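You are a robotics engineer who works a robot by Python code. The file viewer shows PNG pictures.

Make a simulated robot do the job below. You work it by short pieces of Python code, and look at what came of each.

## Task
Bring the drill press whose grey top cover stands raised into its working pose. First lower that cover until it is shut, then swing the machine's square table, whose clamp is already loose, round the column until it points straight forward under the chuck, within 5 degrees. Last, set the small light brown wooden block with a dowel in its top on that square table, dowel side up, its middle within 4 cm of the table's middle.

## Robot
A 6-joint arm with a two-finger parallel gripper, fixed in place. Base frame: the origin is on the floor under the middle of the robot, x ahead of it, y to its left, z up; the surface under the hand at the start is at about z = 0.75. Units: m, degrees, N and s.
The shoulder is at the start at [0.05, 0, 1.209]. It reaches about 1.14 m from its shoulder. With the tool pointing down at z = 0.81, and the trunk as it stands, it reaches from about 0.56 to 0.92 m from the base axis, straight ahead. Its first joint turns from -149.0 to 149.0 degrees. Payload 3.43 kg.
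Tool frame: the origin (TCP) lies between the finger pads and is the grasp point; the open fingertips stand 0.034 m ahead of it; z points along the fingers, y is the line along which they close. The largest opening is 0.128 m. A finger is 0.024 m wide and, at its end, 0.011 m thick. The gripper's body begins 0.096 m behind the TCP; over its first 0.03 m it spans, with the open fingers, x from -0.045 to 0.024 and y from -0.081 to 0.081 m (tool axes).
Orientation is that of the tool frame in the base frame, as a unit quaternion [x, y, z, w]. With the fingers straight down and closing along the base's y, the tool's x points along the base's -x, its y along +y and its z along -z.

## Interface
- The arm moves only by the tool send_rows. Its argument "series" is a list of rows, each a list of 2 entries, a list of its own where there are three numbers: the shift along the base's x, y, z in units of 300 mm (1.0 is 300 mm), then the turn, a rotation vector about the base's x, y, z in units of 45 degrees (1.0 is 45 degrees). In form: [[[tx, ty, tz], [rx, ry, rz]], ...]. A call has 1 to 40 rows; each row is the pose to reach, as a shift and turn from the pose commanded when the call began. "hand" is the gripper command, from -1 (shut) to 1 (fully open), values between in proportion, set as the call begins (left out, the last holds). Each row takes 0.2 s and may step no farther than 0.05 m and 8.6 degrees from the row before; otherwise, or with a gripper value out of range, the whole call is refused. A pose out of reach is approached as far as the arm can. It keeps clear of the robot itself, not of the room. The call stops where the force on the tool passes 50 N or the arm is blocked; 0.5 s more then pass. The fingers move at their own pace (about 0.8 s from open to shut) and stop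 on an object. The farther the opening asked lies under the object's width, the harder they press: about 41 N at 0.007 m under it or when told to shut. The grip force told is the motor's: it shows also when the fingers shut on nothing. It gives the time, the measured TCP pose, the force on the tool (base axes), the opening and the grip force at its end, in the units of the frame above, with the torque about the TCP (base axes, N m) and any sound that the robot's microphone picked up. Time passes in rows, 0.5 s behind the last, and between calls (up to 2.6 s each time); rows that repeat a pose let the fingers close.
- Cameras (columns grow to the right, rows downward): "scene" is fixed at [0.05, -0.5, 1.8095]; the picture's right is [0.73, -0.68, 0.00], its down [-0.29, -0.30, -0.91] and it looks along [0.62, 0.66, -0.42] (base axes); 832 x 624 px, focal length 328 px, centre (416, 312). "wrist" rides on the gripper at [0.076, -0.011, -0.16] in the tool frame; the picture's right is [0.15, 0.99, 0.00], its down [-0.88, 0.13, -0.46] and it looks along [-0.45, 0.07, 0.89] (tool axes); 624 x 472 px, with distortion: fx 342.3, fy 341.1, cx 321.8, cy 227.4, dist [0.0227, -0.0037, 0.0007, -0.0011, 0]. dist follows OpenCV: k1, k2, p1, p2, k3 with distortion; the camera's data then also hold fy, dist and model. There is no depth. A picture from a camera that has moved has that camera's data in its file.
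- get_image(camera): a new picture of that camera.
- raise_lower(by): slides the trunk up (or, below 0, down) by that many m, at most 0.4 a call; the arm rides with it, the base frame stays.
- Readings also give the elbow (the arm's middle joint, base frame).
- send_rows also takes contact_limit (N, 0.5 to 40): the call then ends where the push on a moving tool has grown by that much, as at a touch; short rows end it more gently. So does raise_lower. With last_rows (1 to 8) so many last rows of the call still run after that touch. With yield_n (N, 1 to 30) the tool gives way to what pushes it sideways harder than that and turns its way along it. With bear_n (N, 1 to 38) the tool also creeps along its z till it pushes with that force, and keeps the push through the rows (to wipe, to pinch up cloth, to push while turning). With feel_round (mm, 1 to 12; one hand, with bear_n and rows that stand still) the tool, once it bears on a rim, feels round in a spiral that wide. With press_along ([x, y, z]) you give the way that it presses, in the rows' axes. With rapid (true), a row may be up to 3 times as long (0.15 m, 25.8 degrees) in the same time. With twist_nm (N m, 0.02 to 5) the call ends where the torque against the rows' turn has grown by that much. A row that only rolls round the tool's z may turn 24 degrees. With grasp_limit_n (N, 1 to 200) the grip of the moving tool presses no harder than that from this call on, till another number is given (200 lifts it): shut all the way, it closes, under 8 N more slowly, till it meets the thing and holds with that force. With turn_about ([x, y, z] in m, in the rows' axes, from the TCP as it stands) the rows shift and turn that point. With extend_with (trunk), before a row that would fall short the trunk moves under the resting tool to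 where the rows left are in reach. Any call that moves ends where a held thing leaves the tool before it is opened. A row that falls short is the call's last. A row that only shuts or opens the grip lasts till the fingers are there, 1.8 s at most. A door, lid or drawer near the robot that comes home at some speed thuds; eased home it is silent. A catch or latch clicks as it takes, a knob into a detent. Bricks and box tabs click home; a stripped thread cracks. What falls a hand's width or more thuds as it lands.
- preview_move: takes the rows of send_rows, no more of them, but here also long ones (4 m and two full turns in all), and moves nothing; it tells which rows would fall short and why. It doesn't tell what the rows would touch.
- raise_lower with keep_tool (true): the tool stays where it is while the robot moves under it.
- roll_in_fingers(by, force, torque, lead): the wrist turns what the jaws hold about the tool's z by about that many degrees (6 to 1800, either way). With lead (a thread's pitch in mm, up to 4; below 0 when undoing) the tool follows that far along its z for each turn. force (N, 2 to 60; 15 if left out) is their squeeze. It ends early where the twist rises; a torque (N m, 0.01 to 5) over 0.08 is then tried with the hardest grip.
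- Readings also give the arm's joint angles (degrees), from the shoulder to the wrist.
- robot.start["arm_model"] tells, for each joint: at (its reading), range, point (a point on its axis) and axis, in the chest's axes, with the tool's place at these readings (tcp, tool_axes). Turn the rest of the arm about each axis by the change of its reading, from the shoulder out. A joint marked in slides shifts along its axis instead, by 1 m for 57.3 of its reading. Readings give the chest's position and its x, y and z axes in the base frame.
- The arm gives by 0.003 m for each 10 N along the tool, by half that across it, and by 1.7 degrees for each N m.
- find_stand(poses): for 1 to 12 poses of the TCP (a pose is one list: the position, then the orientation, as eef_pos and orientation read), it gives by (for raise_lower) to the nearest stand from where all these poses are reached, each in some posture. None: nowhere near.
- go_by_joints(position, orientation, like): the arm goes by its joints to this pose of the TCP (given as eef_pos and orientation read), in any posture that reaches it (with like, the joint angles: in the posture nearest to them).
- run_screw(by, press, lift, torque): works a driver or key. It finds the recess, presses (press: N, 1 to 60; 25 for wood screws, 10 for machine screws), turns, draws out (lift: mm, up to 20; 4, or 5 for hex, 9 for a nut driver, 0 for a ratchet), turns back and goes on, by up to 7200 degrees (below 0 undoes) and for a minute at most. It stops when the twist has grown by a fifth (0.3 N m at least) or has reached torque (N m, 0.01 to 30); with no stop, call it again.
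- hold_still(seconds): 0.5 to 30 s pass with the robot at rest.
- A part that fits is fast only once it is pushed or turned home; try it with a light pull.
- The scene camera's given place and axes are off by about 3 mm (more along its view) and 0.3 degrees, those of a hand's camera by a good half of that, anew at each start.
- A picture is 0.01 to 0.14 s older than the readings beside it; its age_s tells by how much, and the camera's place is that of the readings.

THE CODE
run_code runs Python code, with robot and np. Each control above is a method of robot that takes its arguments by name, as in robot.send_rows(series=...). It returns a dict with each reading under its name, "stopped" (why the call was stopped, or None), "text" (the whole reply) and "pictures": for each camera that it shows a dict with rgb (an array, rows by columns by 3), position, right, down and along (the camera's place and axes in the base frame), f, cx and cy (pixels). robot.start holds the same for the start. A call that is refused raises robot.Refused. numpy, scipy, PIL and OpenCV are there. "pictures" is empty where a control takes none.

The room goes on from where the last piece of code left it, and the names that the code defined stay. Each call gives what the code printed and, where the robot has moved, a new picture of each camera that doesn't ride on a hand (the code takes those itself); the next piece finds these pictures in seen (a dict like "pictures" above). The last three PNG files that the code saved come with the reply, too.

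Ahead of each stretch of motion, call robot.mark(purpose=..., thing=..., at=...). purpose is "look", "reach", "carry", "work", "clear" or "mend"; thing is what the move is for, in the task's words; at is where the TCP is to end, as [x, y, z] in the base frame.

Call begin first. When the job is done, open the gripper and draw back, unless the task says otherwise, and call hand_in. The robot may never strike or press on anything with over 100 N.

Request:
begin()

```text
The code runs in /workdir/runs/start0.
time: 0.0
eef_pos: [0.8259, 0.0243, 1.1147]
orientation: [-0.001, 1.0, 0.0, 0.0]
ft_force: [-0.2, -0.5, 0.7]
wrist_torque: [0.0, -0.02, 0.02]
finger_gap: 0.128
grip_force: 0.1
joint angles: [-1.8, 101.0, 0.0, 15.5, 0.0, -101.0, 1.8]
elbow: [0.7306, 0.0231, 1.3426]
trunk travel left (down, up): [-0.684, 0.026]
chest position: [0.0004, -0.0011, 1.2085]
chest axes: [[1.0, 0.0, 0.0], [0.0, 1.0, 0.0], [0.0, 0.0, 1.0]]
at 0 s; pictures: scene
```

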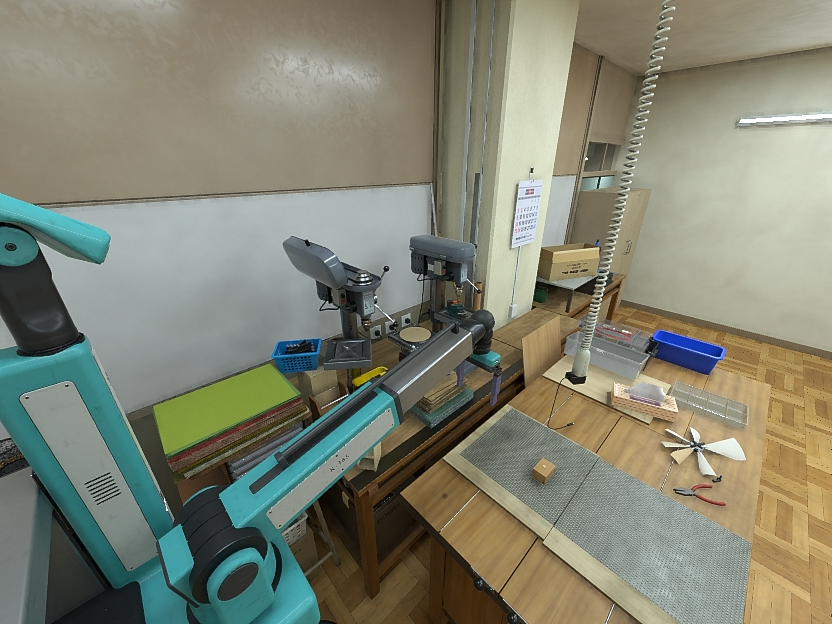

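```python
print(robot.start.keys())
print(robot.start['arm_model'])
from PIL import Image
s=robot.get_image(camera='scene'); w=robot.get_image(camera='wrist')
print(s['text']); print(w['text'])
S0=s['pictures']['scene']; W0=w['pictures']['wrist']
print({k:v for k,v in S0.items() if k!='rgb'}); print({k:v for k,v in W0.items() if k!='rgb'})
def crop(P,box,sc,name):
    im=Image.fromarray(P['rgb']).crop(box); im=im.resize((im.width*sc,im.height*sc),Image.LANCZOS); im.save(name)
crop(S0,(260,210,460,410),5,'a.png')
Image.fromarray(W0['rgb']).save('w.png')
crop(S0,(480,420,600,520),8,'b.png')
```

```text
dict_keys(['stopped', 'text', 'time', 'eef_pos', 'orientation', 'ft_force', 'wrist_torque', 'finger_gap', 'grip_force', 'joint angles', 'elbow', 'trunk travel left (down, up)', 'chest position', 'chest axes', 'pictures', 'arm_model'])
{'at': [-1.81, 101.02, 0.0, 15.51, 0.0, -101.03, 1.81], 'range': [[-147.0, 147.0], [38.0, 138.0], [0.0, 0.0], [0.0, 22.0], [-164.0, 164.0], [-115.0, 115.0], [-172.0, 172.0]], 'point': [[0.05, 0.0, -0.1298], [0.0501, 0.0, 0.0002], [0.4425, 0.0124, 0.0766], [0.7277, 0.0213, 0.1322], [0.7277, 0.0213, 0.1322], [0.8258, 0.0244, 0.1513], [0.8258, 0.0244, 0.0863]], 'axis': [[0.0, 0.0, -1.0], [0.0315, -0.9995, 0.0], [0.0, 0.0, 0.0], [0.9811, 0.0309, 0.1912], [0.9811, 0.0309, 0.1912], [0.0315, -0.9995, 0.0001], [-0.0001, -0.0001, -1.0]], 'slides': [False, False, False, True, False, False, False], 'tcp': [0.8258, 0.0244, -0.0947], 'tool_axes': [[-1.0, 0.0, 0.0001], [0.0, 1.0, -0.0001], [-0.0001, -0.0001, -1.0]]}
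taken
taken
{'position': array([ 0.05  , -0.5   ,  1.8095]), 'right': array([ 0.7288, -0.6847,  0.    ]), 'down': array([-0.2862, -0.3046, -0.9085]), 'along': array([ 0.6221,  0.6621, -0.4179]), 'f': 327.9, 'cx': 416.0, 'cy': 312.0, 'age_s': 0.032}
{'position': array([0.7496, 0.0121, 1.2749]), 'right': array([-1.459e-01,  9.893e-01,  6.000e-04]), 'down': array([0.8807, 0.1295, 0.4554]), 'along': array([ 0.4505,  0.0669, -0.8902]), 'f': 342.3, 'cx': 321.8, 'cy': 227.4, 'fy': 341.1, 'dist': array([ 0.0227, -0.0037,  0.0007, -0.0011,  0.    ]), 'model': 'radial', 'age_s': 0.035}
at 0 s; pictures: a.png, w.png, b.png
```

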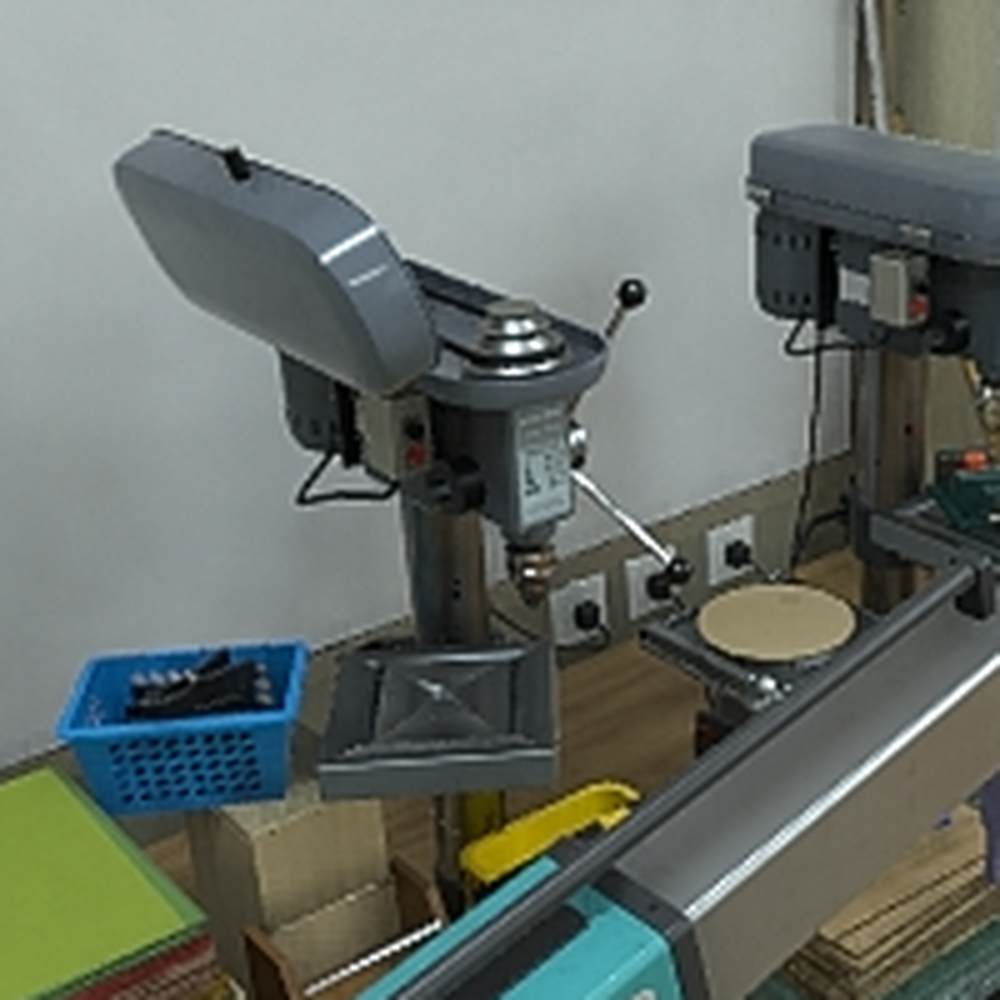

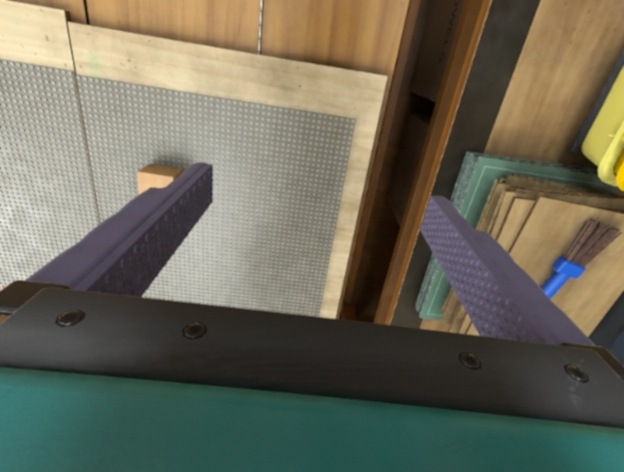

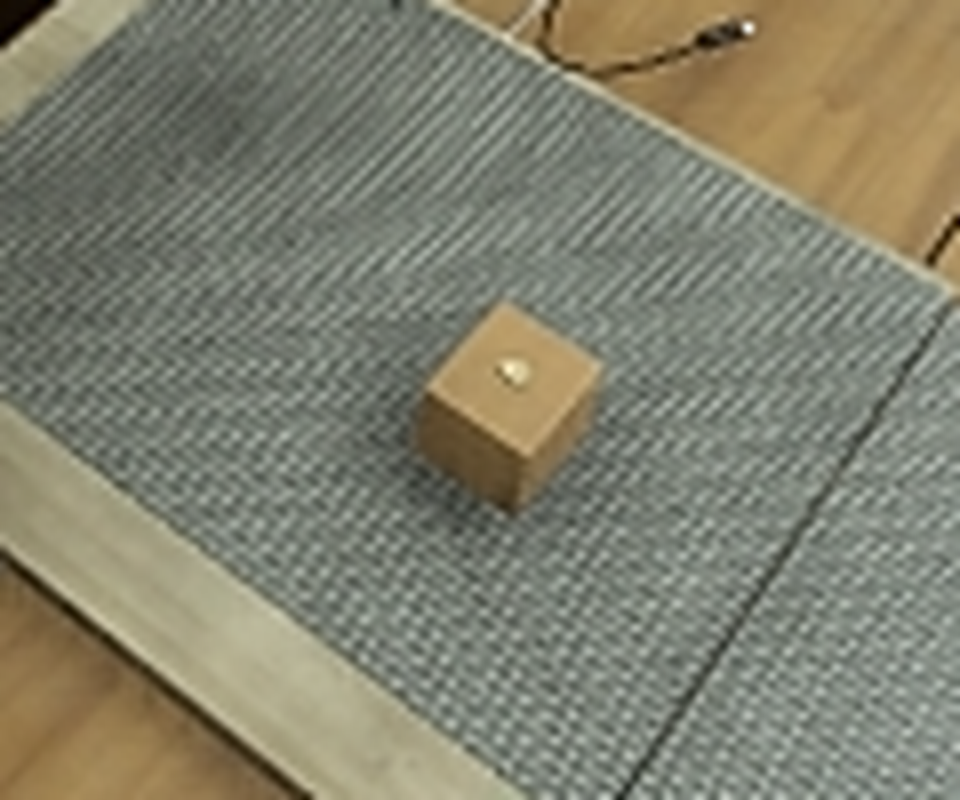

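```python
import cv2
from scipy.spatial.transform import Rotation as R
from PIL import ImageDraw
def avg(cam,n=8):
    ps=[robot.get_image(camera=cam)['pictures'][cam] for i in range(n)]
    P=dict(ps[-1]); P['rgb']=np.clip(np.mean([p['rgb'].astype(float) for p in ps],0),0,255).astype(np.uint8); return P
def ray(P,u,v):
    if 'dist' in P:
        K=np.array([[P['f'],0,P['cx']],[0,P['fy'],P['cy']],[0,0,1]])
        x,y=cv2.undistortPoints(np.array([[[u,v]]],float),K,np.array(P['dist'],float))[0,0]
    else: x=(u-P['cx'])/P['f']; y=(v-P['cy'])/P['f']
    d=np.array(P['along'])+x*np.array(P['right'])+y*np.array(P['down'])
    return np.array(P['position'],float),d/np.linalg.norm(d)
def onz(P,u,v,z):
    o,d=ray(P,u,v); return o+d*(z-o[2])/d[2]
def onax(P,u,v,ax,val):
    o,d=ray(P,u,v); return o+d*(val-o[ax])/d[ax]
def proj(P,X):
    X=np.atleast_2d(X)-P['position']; c=np.stack([X@P['right'],X@P['down'],X@P['along']],1)
    if 'dist' in P:
        K=np.array([[P['f'],0,P['cx']],[0,P['fy'],P['cy']],[0,0,1]])
        return cv2.projectPoints(c,np.zeros(3),np.zeros(3),K,np.array(P['dist'],float))[0][:,0]
    return np.stack([P['cx']+P['f']*c[:,0]/c[:,2],P['cy']+P['f']*c[:,1]/c[:,2]],1)
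def tri(obs):
    A=np.zeros((3,3));b=np.zeros(3)
    for P,u,v in obs:
        o,d=ray(P,u,v);M=np.eye(3)-np.outer(d,d);A+=M;b+=M@o
    X=np.linalg.solve(A,b)
    return X,[np.round(proj(P,X)[0]-[u,v],1) for P,u,v in obs]
def gcrop(P,box,sc,name,step=10,pts=None,gamma=1.0,lines=None):
    a=P['rgb']
    if gamma!=1: a=(255*(a/255.)**gamma).astype(np.uint8)
    im=Image.fromarray(a).crop(box); im=im.resize((im.width*sc,im.height*sc),Image.BICUBIC)
    d=ImageDraw.Draw(im)
    T=lambda u,v:((u+.5-box[0])*sc,(v+.5-box[1])*sc)
    for u in range((box[0]//step+1)*step,box[2],step):
        x=T(u,0)[0]; d.line([x,0,x,8],fill='yellow'); d.text((x+2,8),str(u),fill='yellow')
        for v in range((box[1]//step+1)*step,box[3],step):
            y=T(0,v)[1]; d.point([(x,y),(x+1,y),(x,y+1),(x+1,y+1)],fill='yellow')
    for v in range((box[1]//step+1)*step,box[3],step):
        y=T(0,v)[1]; d.line([0,y,8,y],fill='yellow'); d.text((10,y-4),str(v),fill='yellow')
    if pts is not None:
        for u,v in pts:
            x,y=T(u,v); d.ellipse([x-3,y-3,x+3,y+3],outline='red')
    if lines is not None:
        for L in lines: d.line([T(*p) for p in L],fill='red')
    im.save(name)
np.set_printoptions(precision=4,suppress=True)
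S0=avg('scene',16); W0=avg('wrist',8)
gcrop(S0,(275,225,400,330),9,'a.png',gamma=0.8)
gcrop(S0,(265,300,440,420),6,'b.png',gamma=0.8)
gcrop(S0,(380,330,620,540),5,'c.png',step=20)
print(onz(S0,543,466,0.8))
print(robot.get_image(camera='scene')['text'])
```

```text
[ 0.9703 -0.1966  0.8   ]
taken
at 0 s; pictures: a.png, b.png, c.png
```

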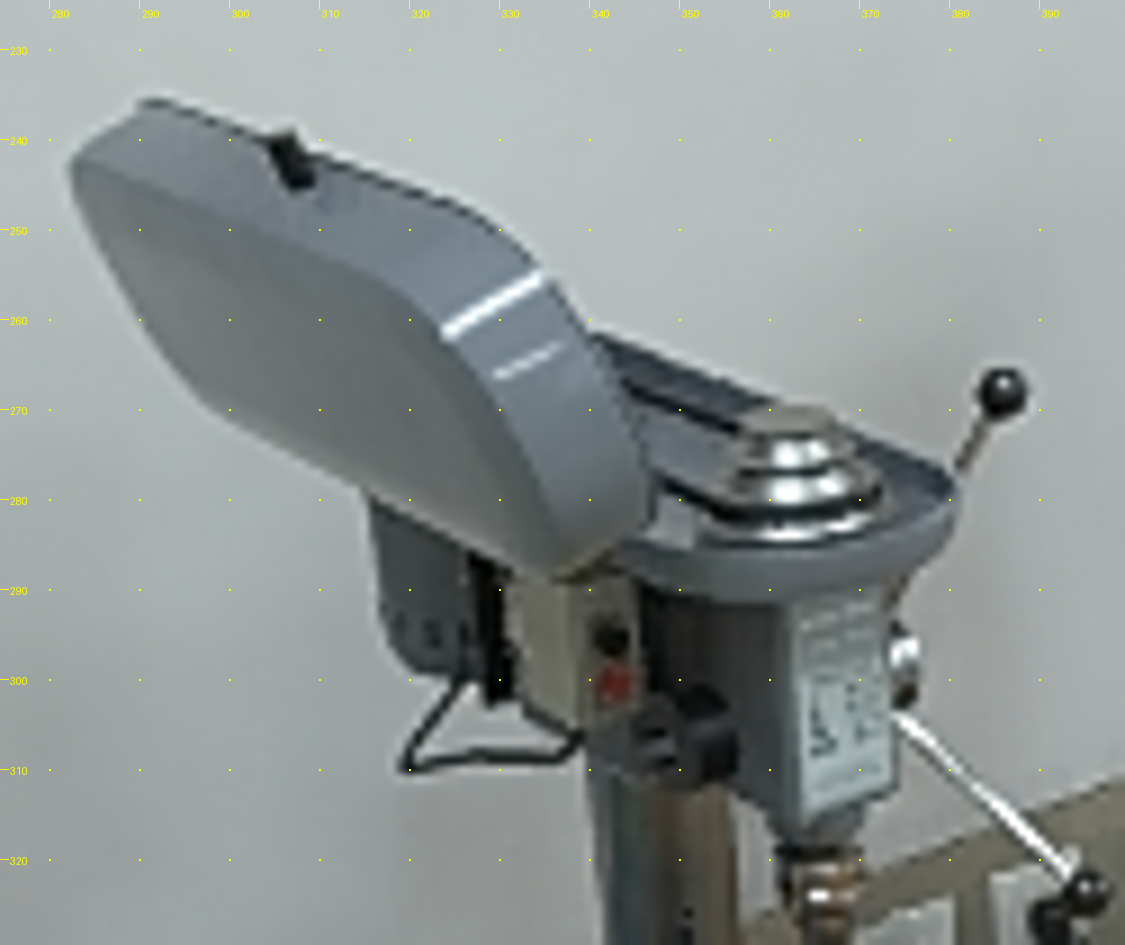

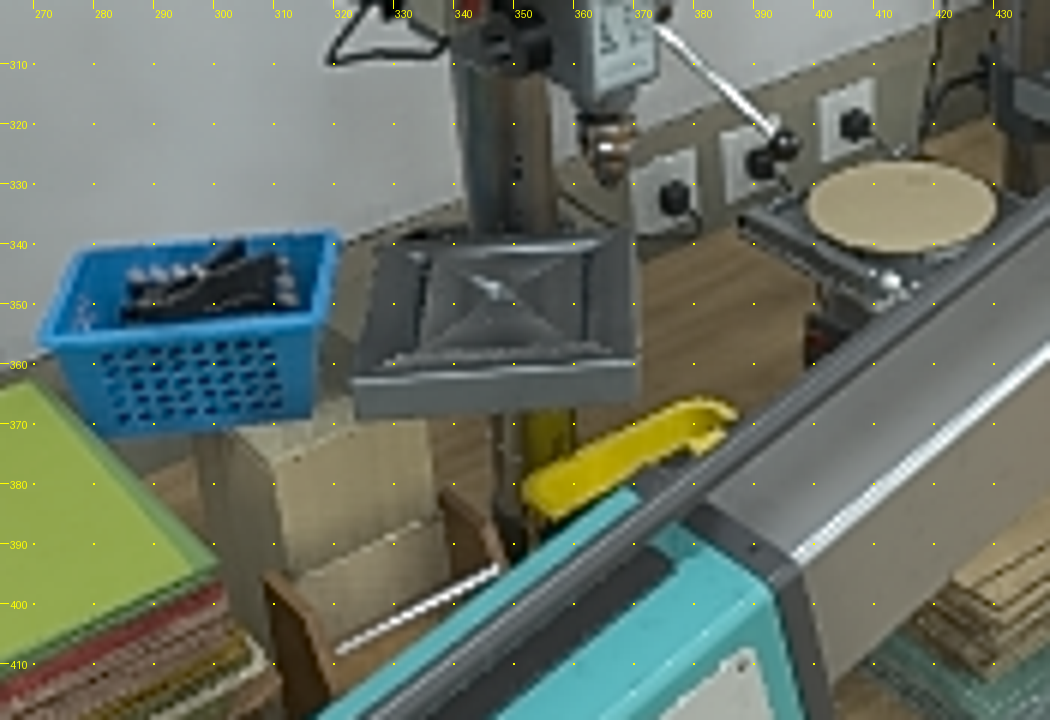

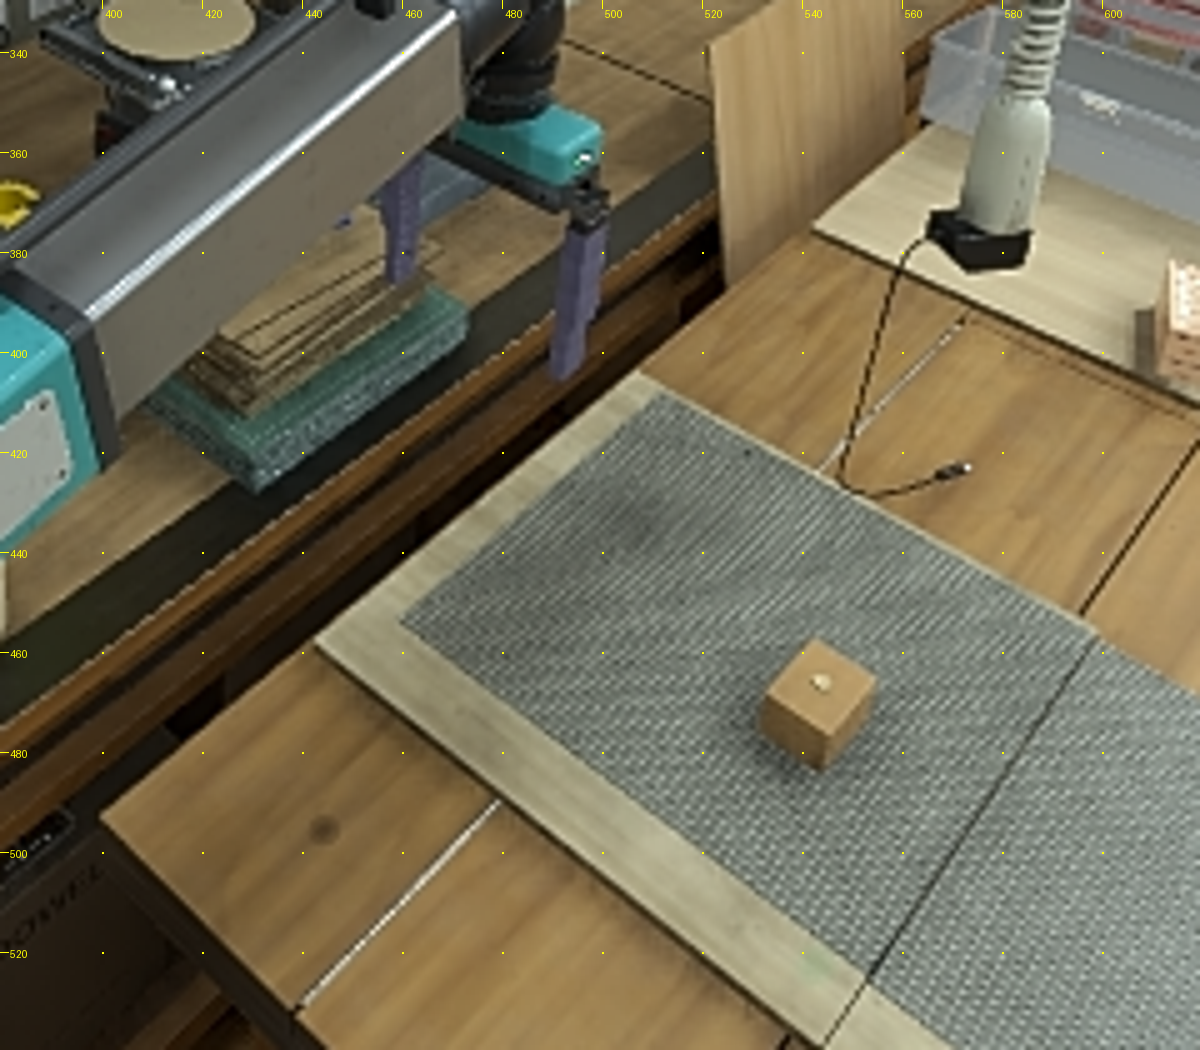

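```python
print(tri([(S0,459.5,454),(W0,355,118)]))
print(tri([(S0,442,458),(W0,387,76)]))
print(tri([(S0,430,421),(W0,467,152)]))
print(tri([(S0,545,477),(W0,138,171)]))
for nm,uv in dict(chuck=(366,329),pulley=(362,271),tabFL=(323,362),tabFR=(370.5,364),tabBR=(370,338),tabBL=(331,339),col=(349,335),knob=(306,242),hb=(386,268),hb2=(395,323),yellow=(354,381)).items():
    print(nm,[onax(S0,*uv,1,y) for y in (0.5,0.6,0.7,0.8)])
gcrop(W0,(400,0,624,350),3,'a.png',step=20)
gcrop(W0,(110,140,230,220),8,'b.png',step=10)
Image.fromarray(S0['rgb']).resize((1664,1248),Image.BICUBIC).save('c.png')
```

```text
(array([0.8277, 0.074 , 0.749 ]), [array([0.1, 0. ]), array([ 0.2, -0.1])])
(array([0.765 , 0.1091, 0.7461]), [array([0.4, 0.1]), array([ 1. , -0.4])])
(array([0.8422, 0.2443, 0.7894]), [array([1.7, 0.9]), array([ 6.3, -1.2])])
(array([ 0.9368, -0.2239,  0.798 ]), [array([ 0.6, -0.4]), array([ 1. , -1.3])])
chuck [array([0.7109, 0.5   , 1.1901]), array([0.777 , 0.6   , 1.1281]), array([0.8431, 0.7   , 1.0662]), array([0.9091, 0.8   , 1.0043])]
pulley [array([0.7116, 0.5   , 1.4352]), array([0.7778, 0.6   , 1.3977]), array([0.8439, 0.7   , 1.3603]), array([0.9101, 0.8   , 1.3229])]
tabFL [array([0.509 , 0.5   , 1.1224]), array([0.5549, 0.6   , 1.0537]), array([0.6008, 0.7   , 0.985 ]), array([0.6468, 0.8   , 0.9163])]
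tabFR [array([0.721 , 0.5   , 1.0167]), array([0.7881, 0.6   , 0.9374]), array([0.8552, 0.7   , 0.8581]), array([0.9223, 0.8   , 0.7788])]
tabBR [array([0.7273, 0.5   , 1.142 ]), array([0.7951, 0.6   , 1.0753]), array([0.8628, 0.7   , 1.0085]), array([0.9305, 0.8   , 0.9418])]
tabBL [array([0.5529, 0.5   , 1.2046]), array([0.6032, 0.6   , 1.1441]), array([0.6535, 0.7   , 1.0836]), array([0.7038, 0.8   , 1.0231])]
col [array([0.6304, 0.5   , 1.1925]), array([0.6885, 0.6   , 1.1308]), array([0.7465, 0.7   , 1.0691]), array([0.8046, 0.8   , 1.0074])]
knob [array([0.5085, 0.5   , 1.5754]), array([0.5544, 0.6   , 1.552 ]), array([0.6002, 0.7   , 1.5286]), array([0.6461, 0.8   , 1.5052])]
hb [array([0.8256, 0.5   , 1.4229]), array([0.9032, 0.6   , 1.3842]), array([0.9807, 0.7   , 1.3456]), array([1.0583, 0.8   , 1.3069])]
hb2 [array([0.8633, 0.5   , 1.165 ]), array([0.9446, 0.6   , 1.1006]), array([1.0259, 0.7   , 1.0361]), array([1.1073, 0.8   , 0.9717])]
yellow [array([0.6329, 0.5   , 0.9722]), array([0.6912, 0.6   , 0.8885]), array([0.7495, 0.7   , 0.8048]), array([0.8078, 0.8   , 0.7211])]
at 0 s; pictures: a.png, b.png, c.png
```

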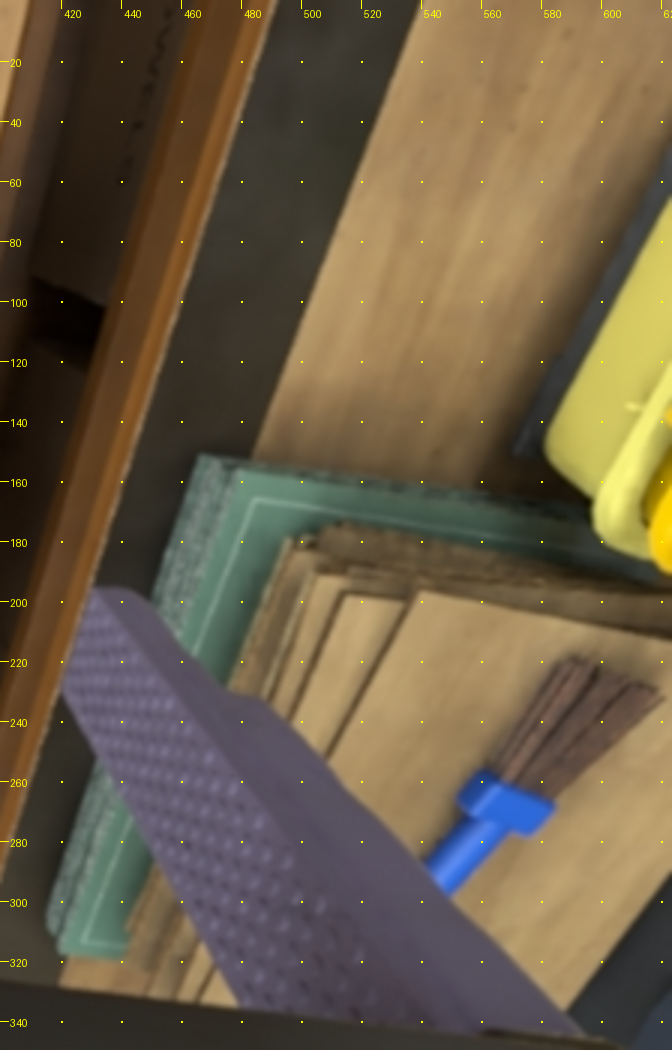

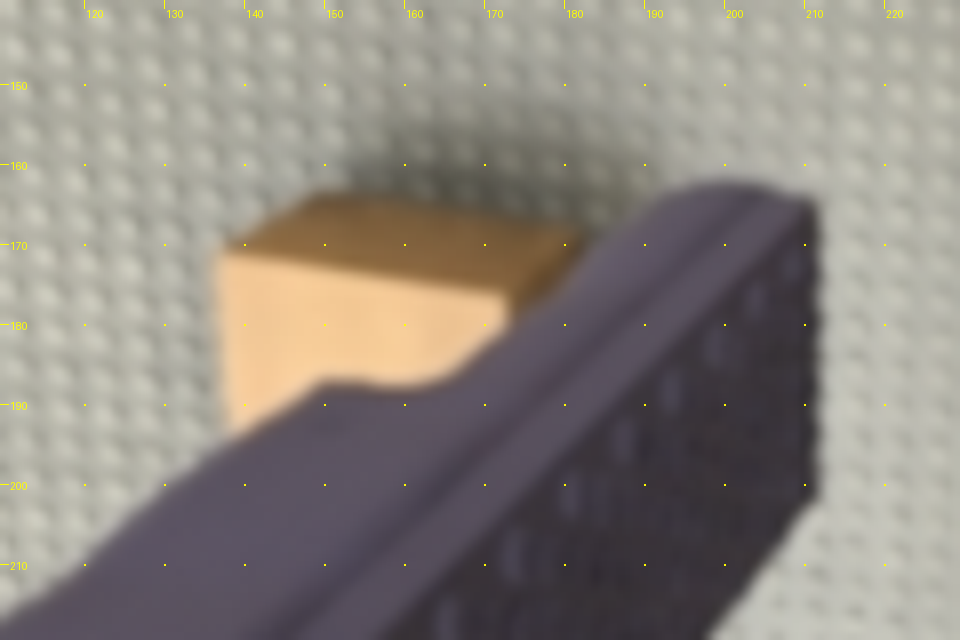

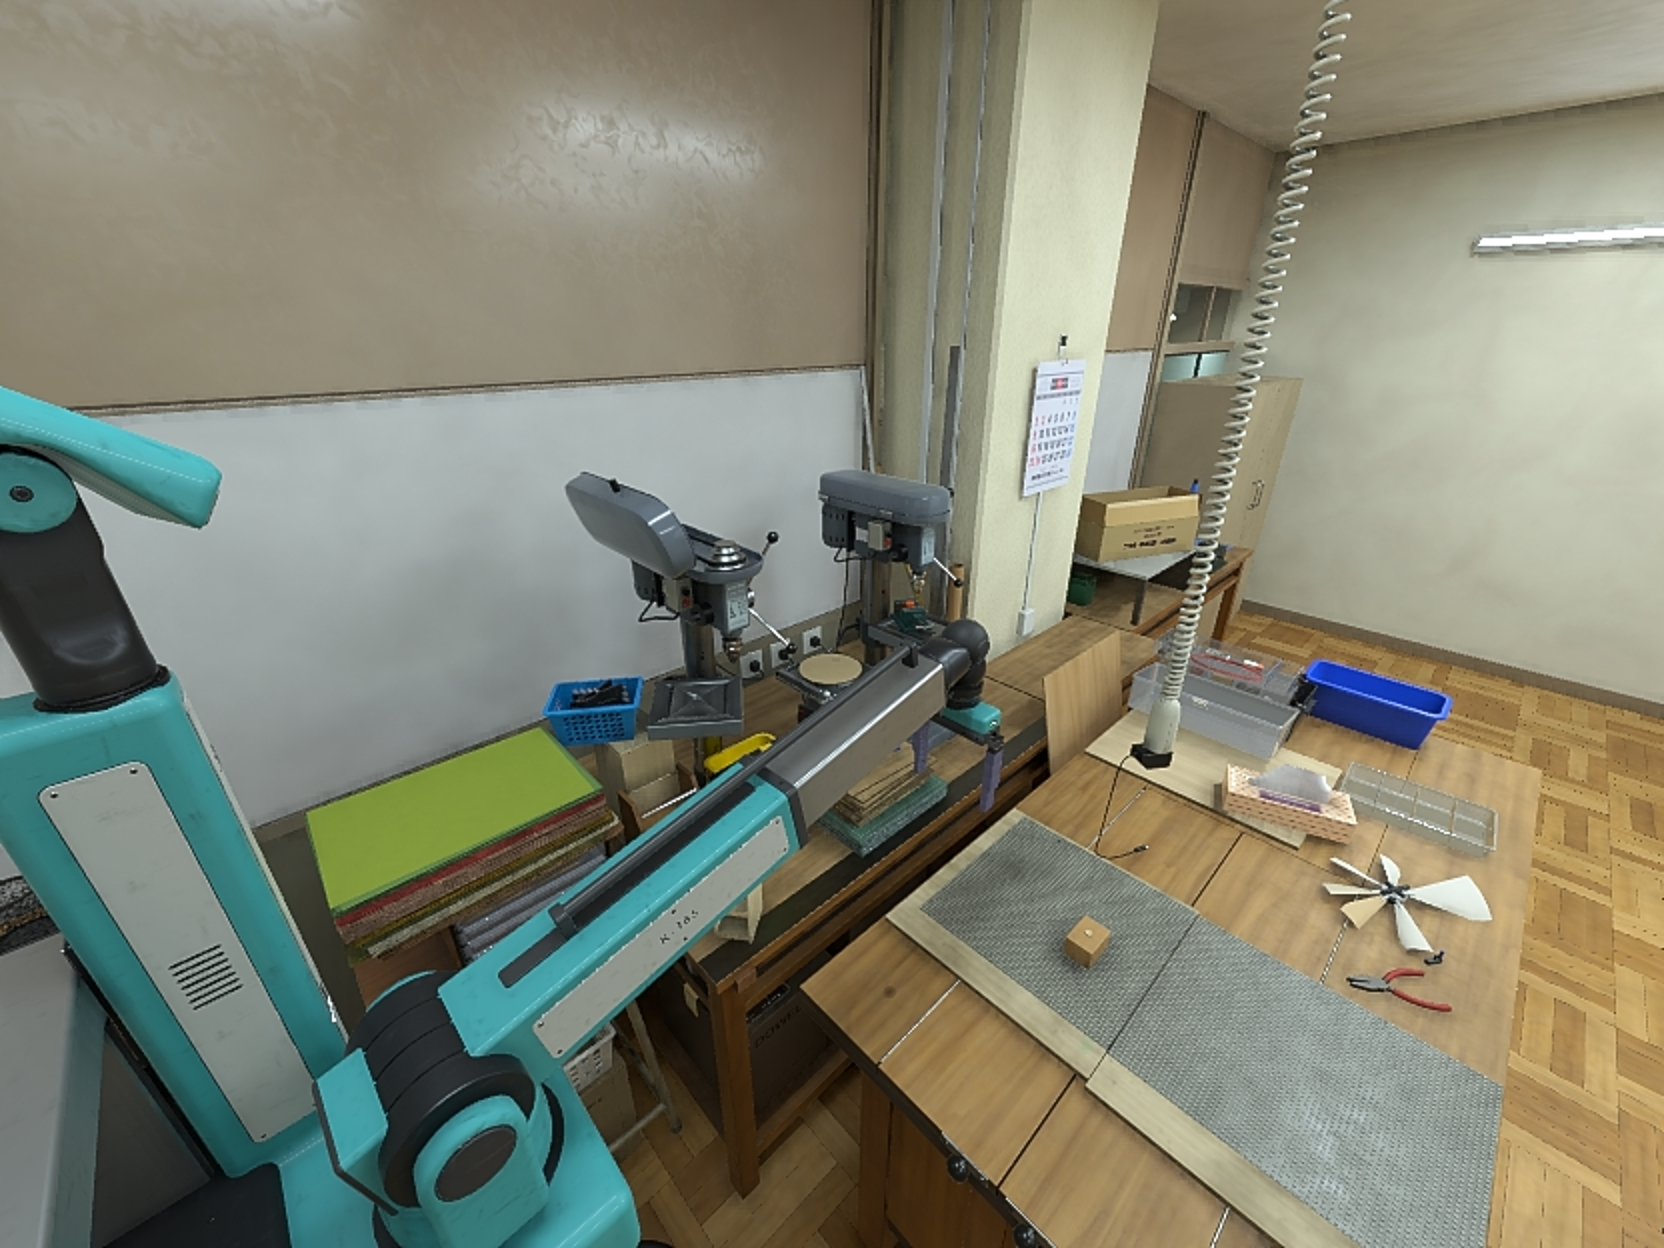

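```python
from scipy.spatial.transform import Slerp
AM=robot.start['arm_model']
CH=np.array(robot.start['chest position'])
def mkR(z,x):
    z=np.array(z,float);z/=np.linalg.norm(z);x=np.array(x,float);x=x-z*(x@z);x/=np.linalg.norm(x)
    return R.from_matrix(np.stack([x,np.cross(z,x),z],1))
def ik(p,r,chz=None):
    sh=np.array([0.05,0,0])+CH
    if chz is not None: sh[2]=chz
    M=r.as_matrix(); wc=p-0.246*M[:,2]; d=wc-sh; L=np.linalg.norm(d)
    az=np.arctan2(d[1],d[0]); el=np.arcsin(d[2]/L)
    a=d/L; s=np.array([np.sin(az),-np.cos(az),0]); up=np.cross(s,a)
    z=M[:,2]; j5=-np.arccos(np.clip(z@a,-1,1)); b=z-a*(z@a); b/=np.linalg.norm(b)
    j4=np.arctan2(np.cross(-up,b)@a,-up@b)
    x0=b*np.cos(j5)+a*np.sin(j5)
    j6=np.arctan2(np.cross(x0,M[:,0])@z,x0@M[:,0])
    return np.round([-np.degrees(az),90+np.degrees(el),L,np.degrees(j4),np.degrees(j5),np.degrees(j6)],3)
cur=[np.array(robot.start['eef_pos']),R.from_quat(robot.start['orientation'])]
print(ik(*cur))
def rows_of(poses,base=None):
    p0,r0=base or cur
    return [[list(map(float,(p-p0)/0.3)),list(map(float,np.degrees((r*r0.inv()).as_rotvec())/45))] for p,r in poses]
def lin(a,b,ts):
    sl=Slerp([0,1],R.concatenate([a[1],b[1]]))
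    return [(a[0]+(b[0]-a[0])*t,sl(min(1,max(0,t)))) for t in ts]
def ease(n):
    # trapezoid speed
    t=(np.arange(n)+0.5)/n; v=np.minimum(1,np.minimum(t,1-t)/0.25+0.15); s=np.cumsum(v); return s/s[-1]
def seg(a,b,dp=0.035,da=7.0):
    L=np.linalg.norm(b[0]-a[0]); A=np.degrees((b[1]*a[1].inv()).magnitude())
    n=1
    while True:
        s=ease(n); m=np.max(np.diff(np.r_[0,s]))
        if m*L<=dp and m*A<=da: return lin(a,b,s)
        n+=1
def go(poses,**k):
    global cur,last
    last=robot.send_rows(series=rows_of(poses),**k)
    print(last['text'])
    if last['stopped'] or 'yield_n' in k or 'bear_n' in k: cur=[np.array(last['eef_pos']),R.from_quat(last['orientation'])]
    else: cur=[poses[-1][0].copy(),poses[-1][1]]
    return last
def wcam(p,r):
    M=r.as_matrix(); P=dict(W0)
    M0=R.from_quat(robot.start['orientation']).as_matrix()
    P['position']=p+M@M0.T@(W0['position']-np.array(robot.start['eef_pos']))
    for k in('right','down','along'): P[k]=M@M0.T@W0[k]
    return P
for z in (1.04,1.08,1.12):
    c=[onz(S0,*uv,z) for uv in [(323,362),(370.5,364),(370,338),(331,339)]]
    print(z,np.array(c), [np.linalg.norm(c[i]-c[i-1]) for i in range(4)])
pre=(np.array([0.61,0.32,1.44]),mkR([0,1,0],[0.5,0,-0.866]))
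K=np.array([[0.73,0.53,1.17],[0.73,0.53,1.42],[0.56,0.61,1.55],[0.63,0.56,1.08]])
for t,q in zip(np.linspace(0,1,11),lin(cur,pre,np.linspace(0,1,11))):
    print(round(t,1),q[0],q[1].as_matrix()[:,2],ik(*q),np.round(proj(wcam(*q),K)).tolist())
print(robot.preview_move(series=rows_of(seg(cur,pre)))['text'])
```

```text
[  -1.876  101.098    0.791    0.    -101.098    1.761]
1.04 [[0.5641 0.62   1.04  ]
 [0.7012 0.4706 1.04  ]
 [0.8309 0.6528 1.04  ]
 [0.6897 0.7721 1.04  ]] [np.float64(0.1972884212305334), np.float64(0.20277490172117368), np.float64(0.22368136755614035), np.float64(0.18476983974756545)]
1.08 [[0.5374 0.5617 1.08  ]
 [0.6674 0.4201 1.08  ]
 [0.7903 0.5929 1.08  ]
 [0.6565 0.706  1.08  ]] [np.float64(0.18703301271952447), np.float64(0.19223429604365988), np.float64(0.21205400601975904), np.float64(0.175165169715203)]
1.12 [[0.5107 0.5035 1.12  ]
 [0.6335 0.3697 1.12  ]
 [0.7497 0.533  1.12  ]
 [0.6232 0.6398 1.12  ]] [np.float64(0.17677760420851554), np.float64(0.18169369036614594), np.float64(0.20042664448337724), np.float64(0.1655604996828412)]
0.0 [0.8259 0.0243 1.1147] [ 0.  0. -1.] [  -1.876  101.098    0.791    0.    -101.098    1.761] [[498.0, 233.0], [1885.0, 586.0], [-433.0, 185.0], [1087.0, 62.0]]
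0.1 [0.8043 0.0539 1.1472] [ 0.1495  0.1031 -0.9834] [ -2.364 104.127   0.74    5.582 -95.224  -5.899] [[1063.0, 311.0], [-4146462.0, -1715454.0], [-63.0, 130.0], [1070.0, 128.0]]
0.2 [0.7827 0.0834 1.1798] [ 0.2758  0.2252 -0.9345] [ -2.512 106.826   0.695  12.289 -89.844 -14.128] [[775.0, 306.0], [1107.0, 689.0], [4550520285.0, 2019901621.0], [833.0, 177.0]]
0.3 [0.7611 0.113  1.2123] [ 0.3717  0.359  -0.8561] [ -2.385 109.08    0.656  20.15  -85.108 -23.049] [[617.0, 279.0], [790.0, 577.0], [158.0, 139.0], [687.0, 182.0]]
0.4 [0.7395 0.1426 1.2448] [ 0.4316  0.4969 -0.7529] [ -2.107 110.794   0.624  29.104 -81.198 -32.723] [[521.0, 243.0], [581.0, 463.0], [911.0, 673.0], [594.0, 165.0]]
0.5 [0.7179 0.1721 1.2773] [ 0.452   0.6308 -0.6308] [ -1.861 111.921   0.6    38.961 -78.312 -43.12 ] [[456.0, 200.0], [466.0, 387.0], [654.0, 529.0], [534.0, 135.0]]
0.6 [0.6964 0.2017 1.3099] [ 0.4316  0.7529 -0.4969] [ -1.869 112.492   0.585  49.373 -76.634 -54.081] [[411.0, 150.0], [391.0, 323.0], [518.0, 438.0], [495.0, 93.0]]
0.7 [0.6748 0.2313 1.3424] [ 0.3717  0.8561 -0.359 ] [ -2.341 112.619   0.578  59.868 -76.287 -65.33 ] [[382.0, 87.0], [337.0, 264.0], [434.0, 371.0], [476.0, 37.0]]
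0.8 [0.6532 0.2609 1.3749] [ 0.2758  0.9345 -0.2252] [ -3.432 112.487   0.58   69.931 -77.292 -76.521] [[368.0, 5.0], [294.0, 202.0], [376.0, 314.0], [479.0, -37.0]]
0.9 [0.6316 0.2904 1.4075] [ 0.1495  0.9834 -0.1031] [ -5.208 112.312   0.591  79.11  -79.564 -87.329] [[376.0, -112.0], [260.0, 129.0], [334.0, 260.0], [514.0, -139.0]]
1.0 [0.61 0.32 1.44] [-0.  1.  0.] [ -7.644 112.294   0.61   87.085 -82.931 -97.526] [[432.0, -304.0], [235.0, 36.0], [302.0, 205.0], [606.0, -286.0]]
every row is in reach
at 0 s; pictures: scene
```

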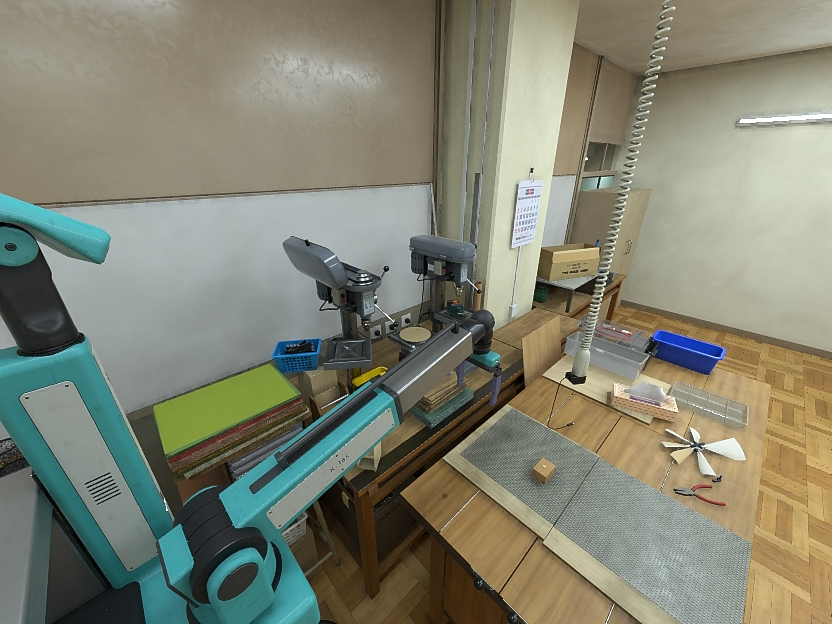

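```python
start=(cur[0].copy(),cur[1])
q=lin(start,pre,[0.66])[0]
robot.mark(purpose='reach',thing='grey top cover of the drill press',at=list(map(float,q[0])))
go(seg(cur,q))
W1=avg('wrist'); S1=avg('scene',16)
gcrop(W1,(0,0,624,472),2,'w.png',step=50)
```

```text
time: 3.6
eef_pos: [0.6836, 0.2198, 1.3297]
orientation: [-0.468, 0.698, 0.27, 0.47]
ft_force: [-0.4, 0.1, -0.4]
wrist_torque: [0.03, 0.03, 0.01]
finger_gap: 0.128
grip_force: 0.0
joint angles: [-2.1, 112.7, 0.0, 3.4, 55.6, -76.1, -60.7]
elbow: [0.4933, 0.0156, 1.3919]
joints allow a turn about the tool's z of: [230.0, -110.0]
trunk travel left (down, up): [-0.684, 0.026]
chest position: [0.0003, -0.0011, 1.2085]
chest axes: [[1.0, 0.0, 0.0002], [0.0, 1.0, 0.0], [-0.0002, 0.0, 1.0]]
at 4 s; pictures: scene, w.png
```

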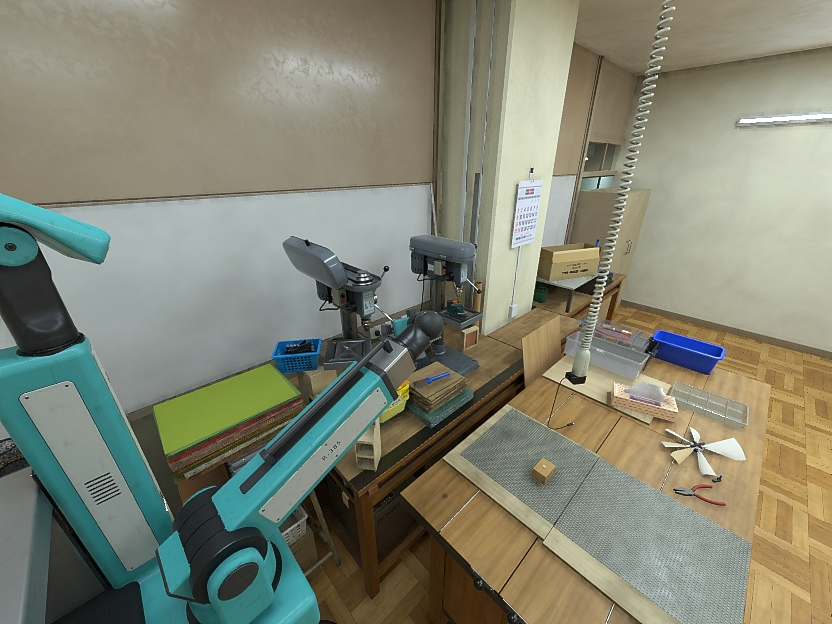

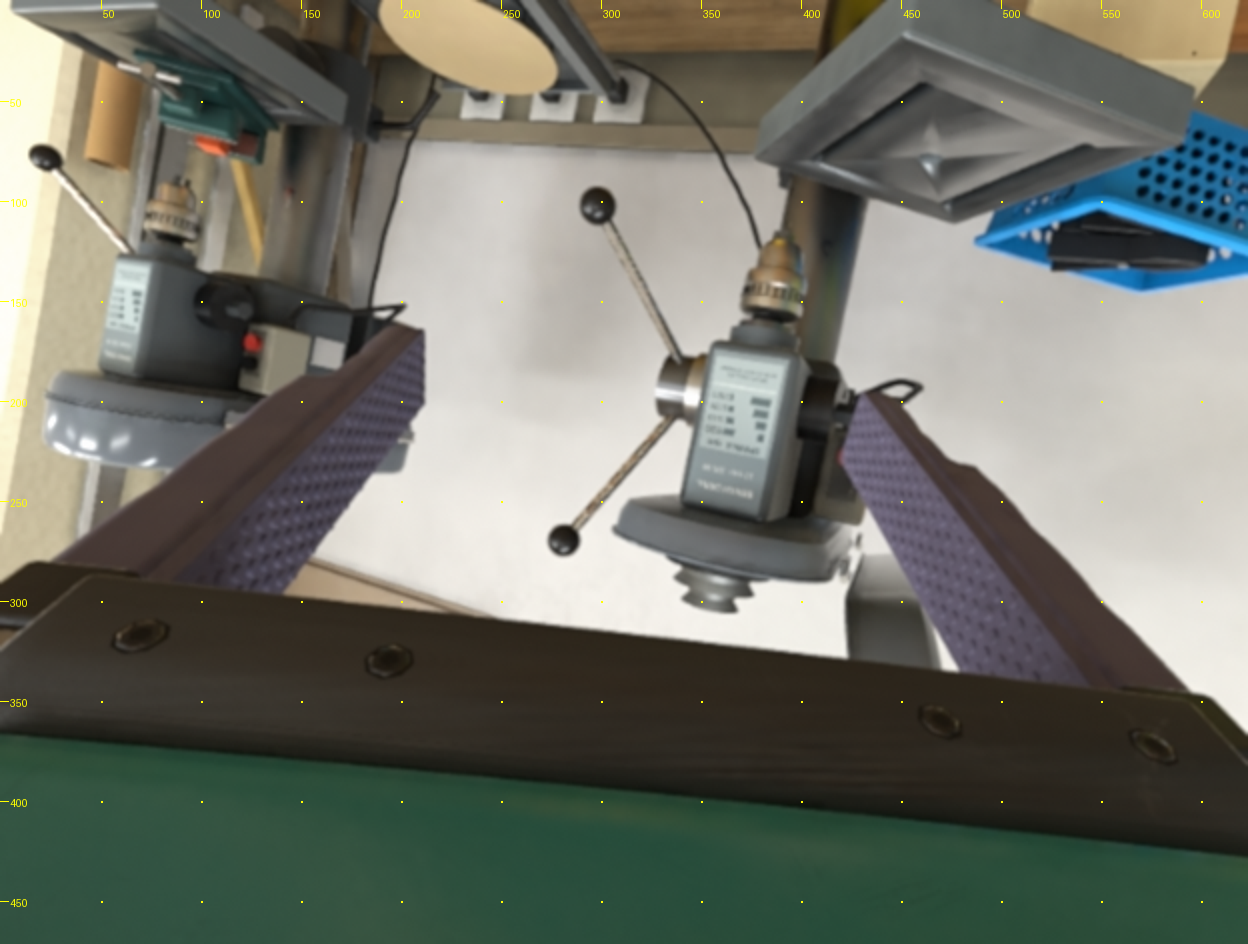

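```python
gcrop(W1,(360,0,610,170),5,'a.png',step=10,gamma=0.8)
gcrop(W1,(260,150,480,345),5,'b.png',step=10,gamma=0.8)
gcrop(S0,(315,310,385,375),14,'c.png',step=5,gamma=0.7)
for nm,a,b in [('ball up',(386,268),(281,269)),('ball low',(395,323.3),(297.5,101.5)),('pulley',(362,271),(354,302)),('chuck',(366.3,329),(391,117)),('FR',(370.5,364),(452,17)),('FL',(323,362),(591,66)),('BR',(370,338),(377,77)),('BL',(331,339),(475,110)),('red',(343,300.5),(420,229))]:
    print(nm,tri([(S0,*a),(W1,*b)]))
```

```text
ball up (array([0.8404, 0.5134, 1.4185]), [array([ 0.9, -0.4]), array([ 2.5, -0.6])])
ball low (array([0.8482, 0.4777, 1.1799]), [array([ 0.6, -0.6]), array([ 2.2, -1.3])])
pulley (array([0.7208, 0.5079, 1.434 ]), [array([ 0.9, -0.7]), array([ 2.7, -1.1])])
chuck (array([0.7282, 0.5228, 1.1768]), [array([ 0.1, -0.4]), array([ 0.8, -0.9])])
FR (array([0.661 , 0.4111, 1.0997]), [array([-0.2, -2.7]), array([  5.1, -12.1])])
FL (array([0.5172, 0.518 , 1.1077]), [array([0.1, 0.5]), array([-1.2,  1.9])])
BR (array([0.7698, 0.5609, 1.1047]), [array([ 0.2, -0.8]), array([ 1.4, -2. ])])
BL (array([0.6266, 0.6463, 1.1165]), [array([ 0. , -0.1]), array([ 0.2, -0.3])])
red (array([0.6597, 0.5629, 1.3167]), [array([ 0.9, -1.4]), array([ 3.7, -2.5])])
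at 4 s; pictures: a.png, b.png, c.png
```

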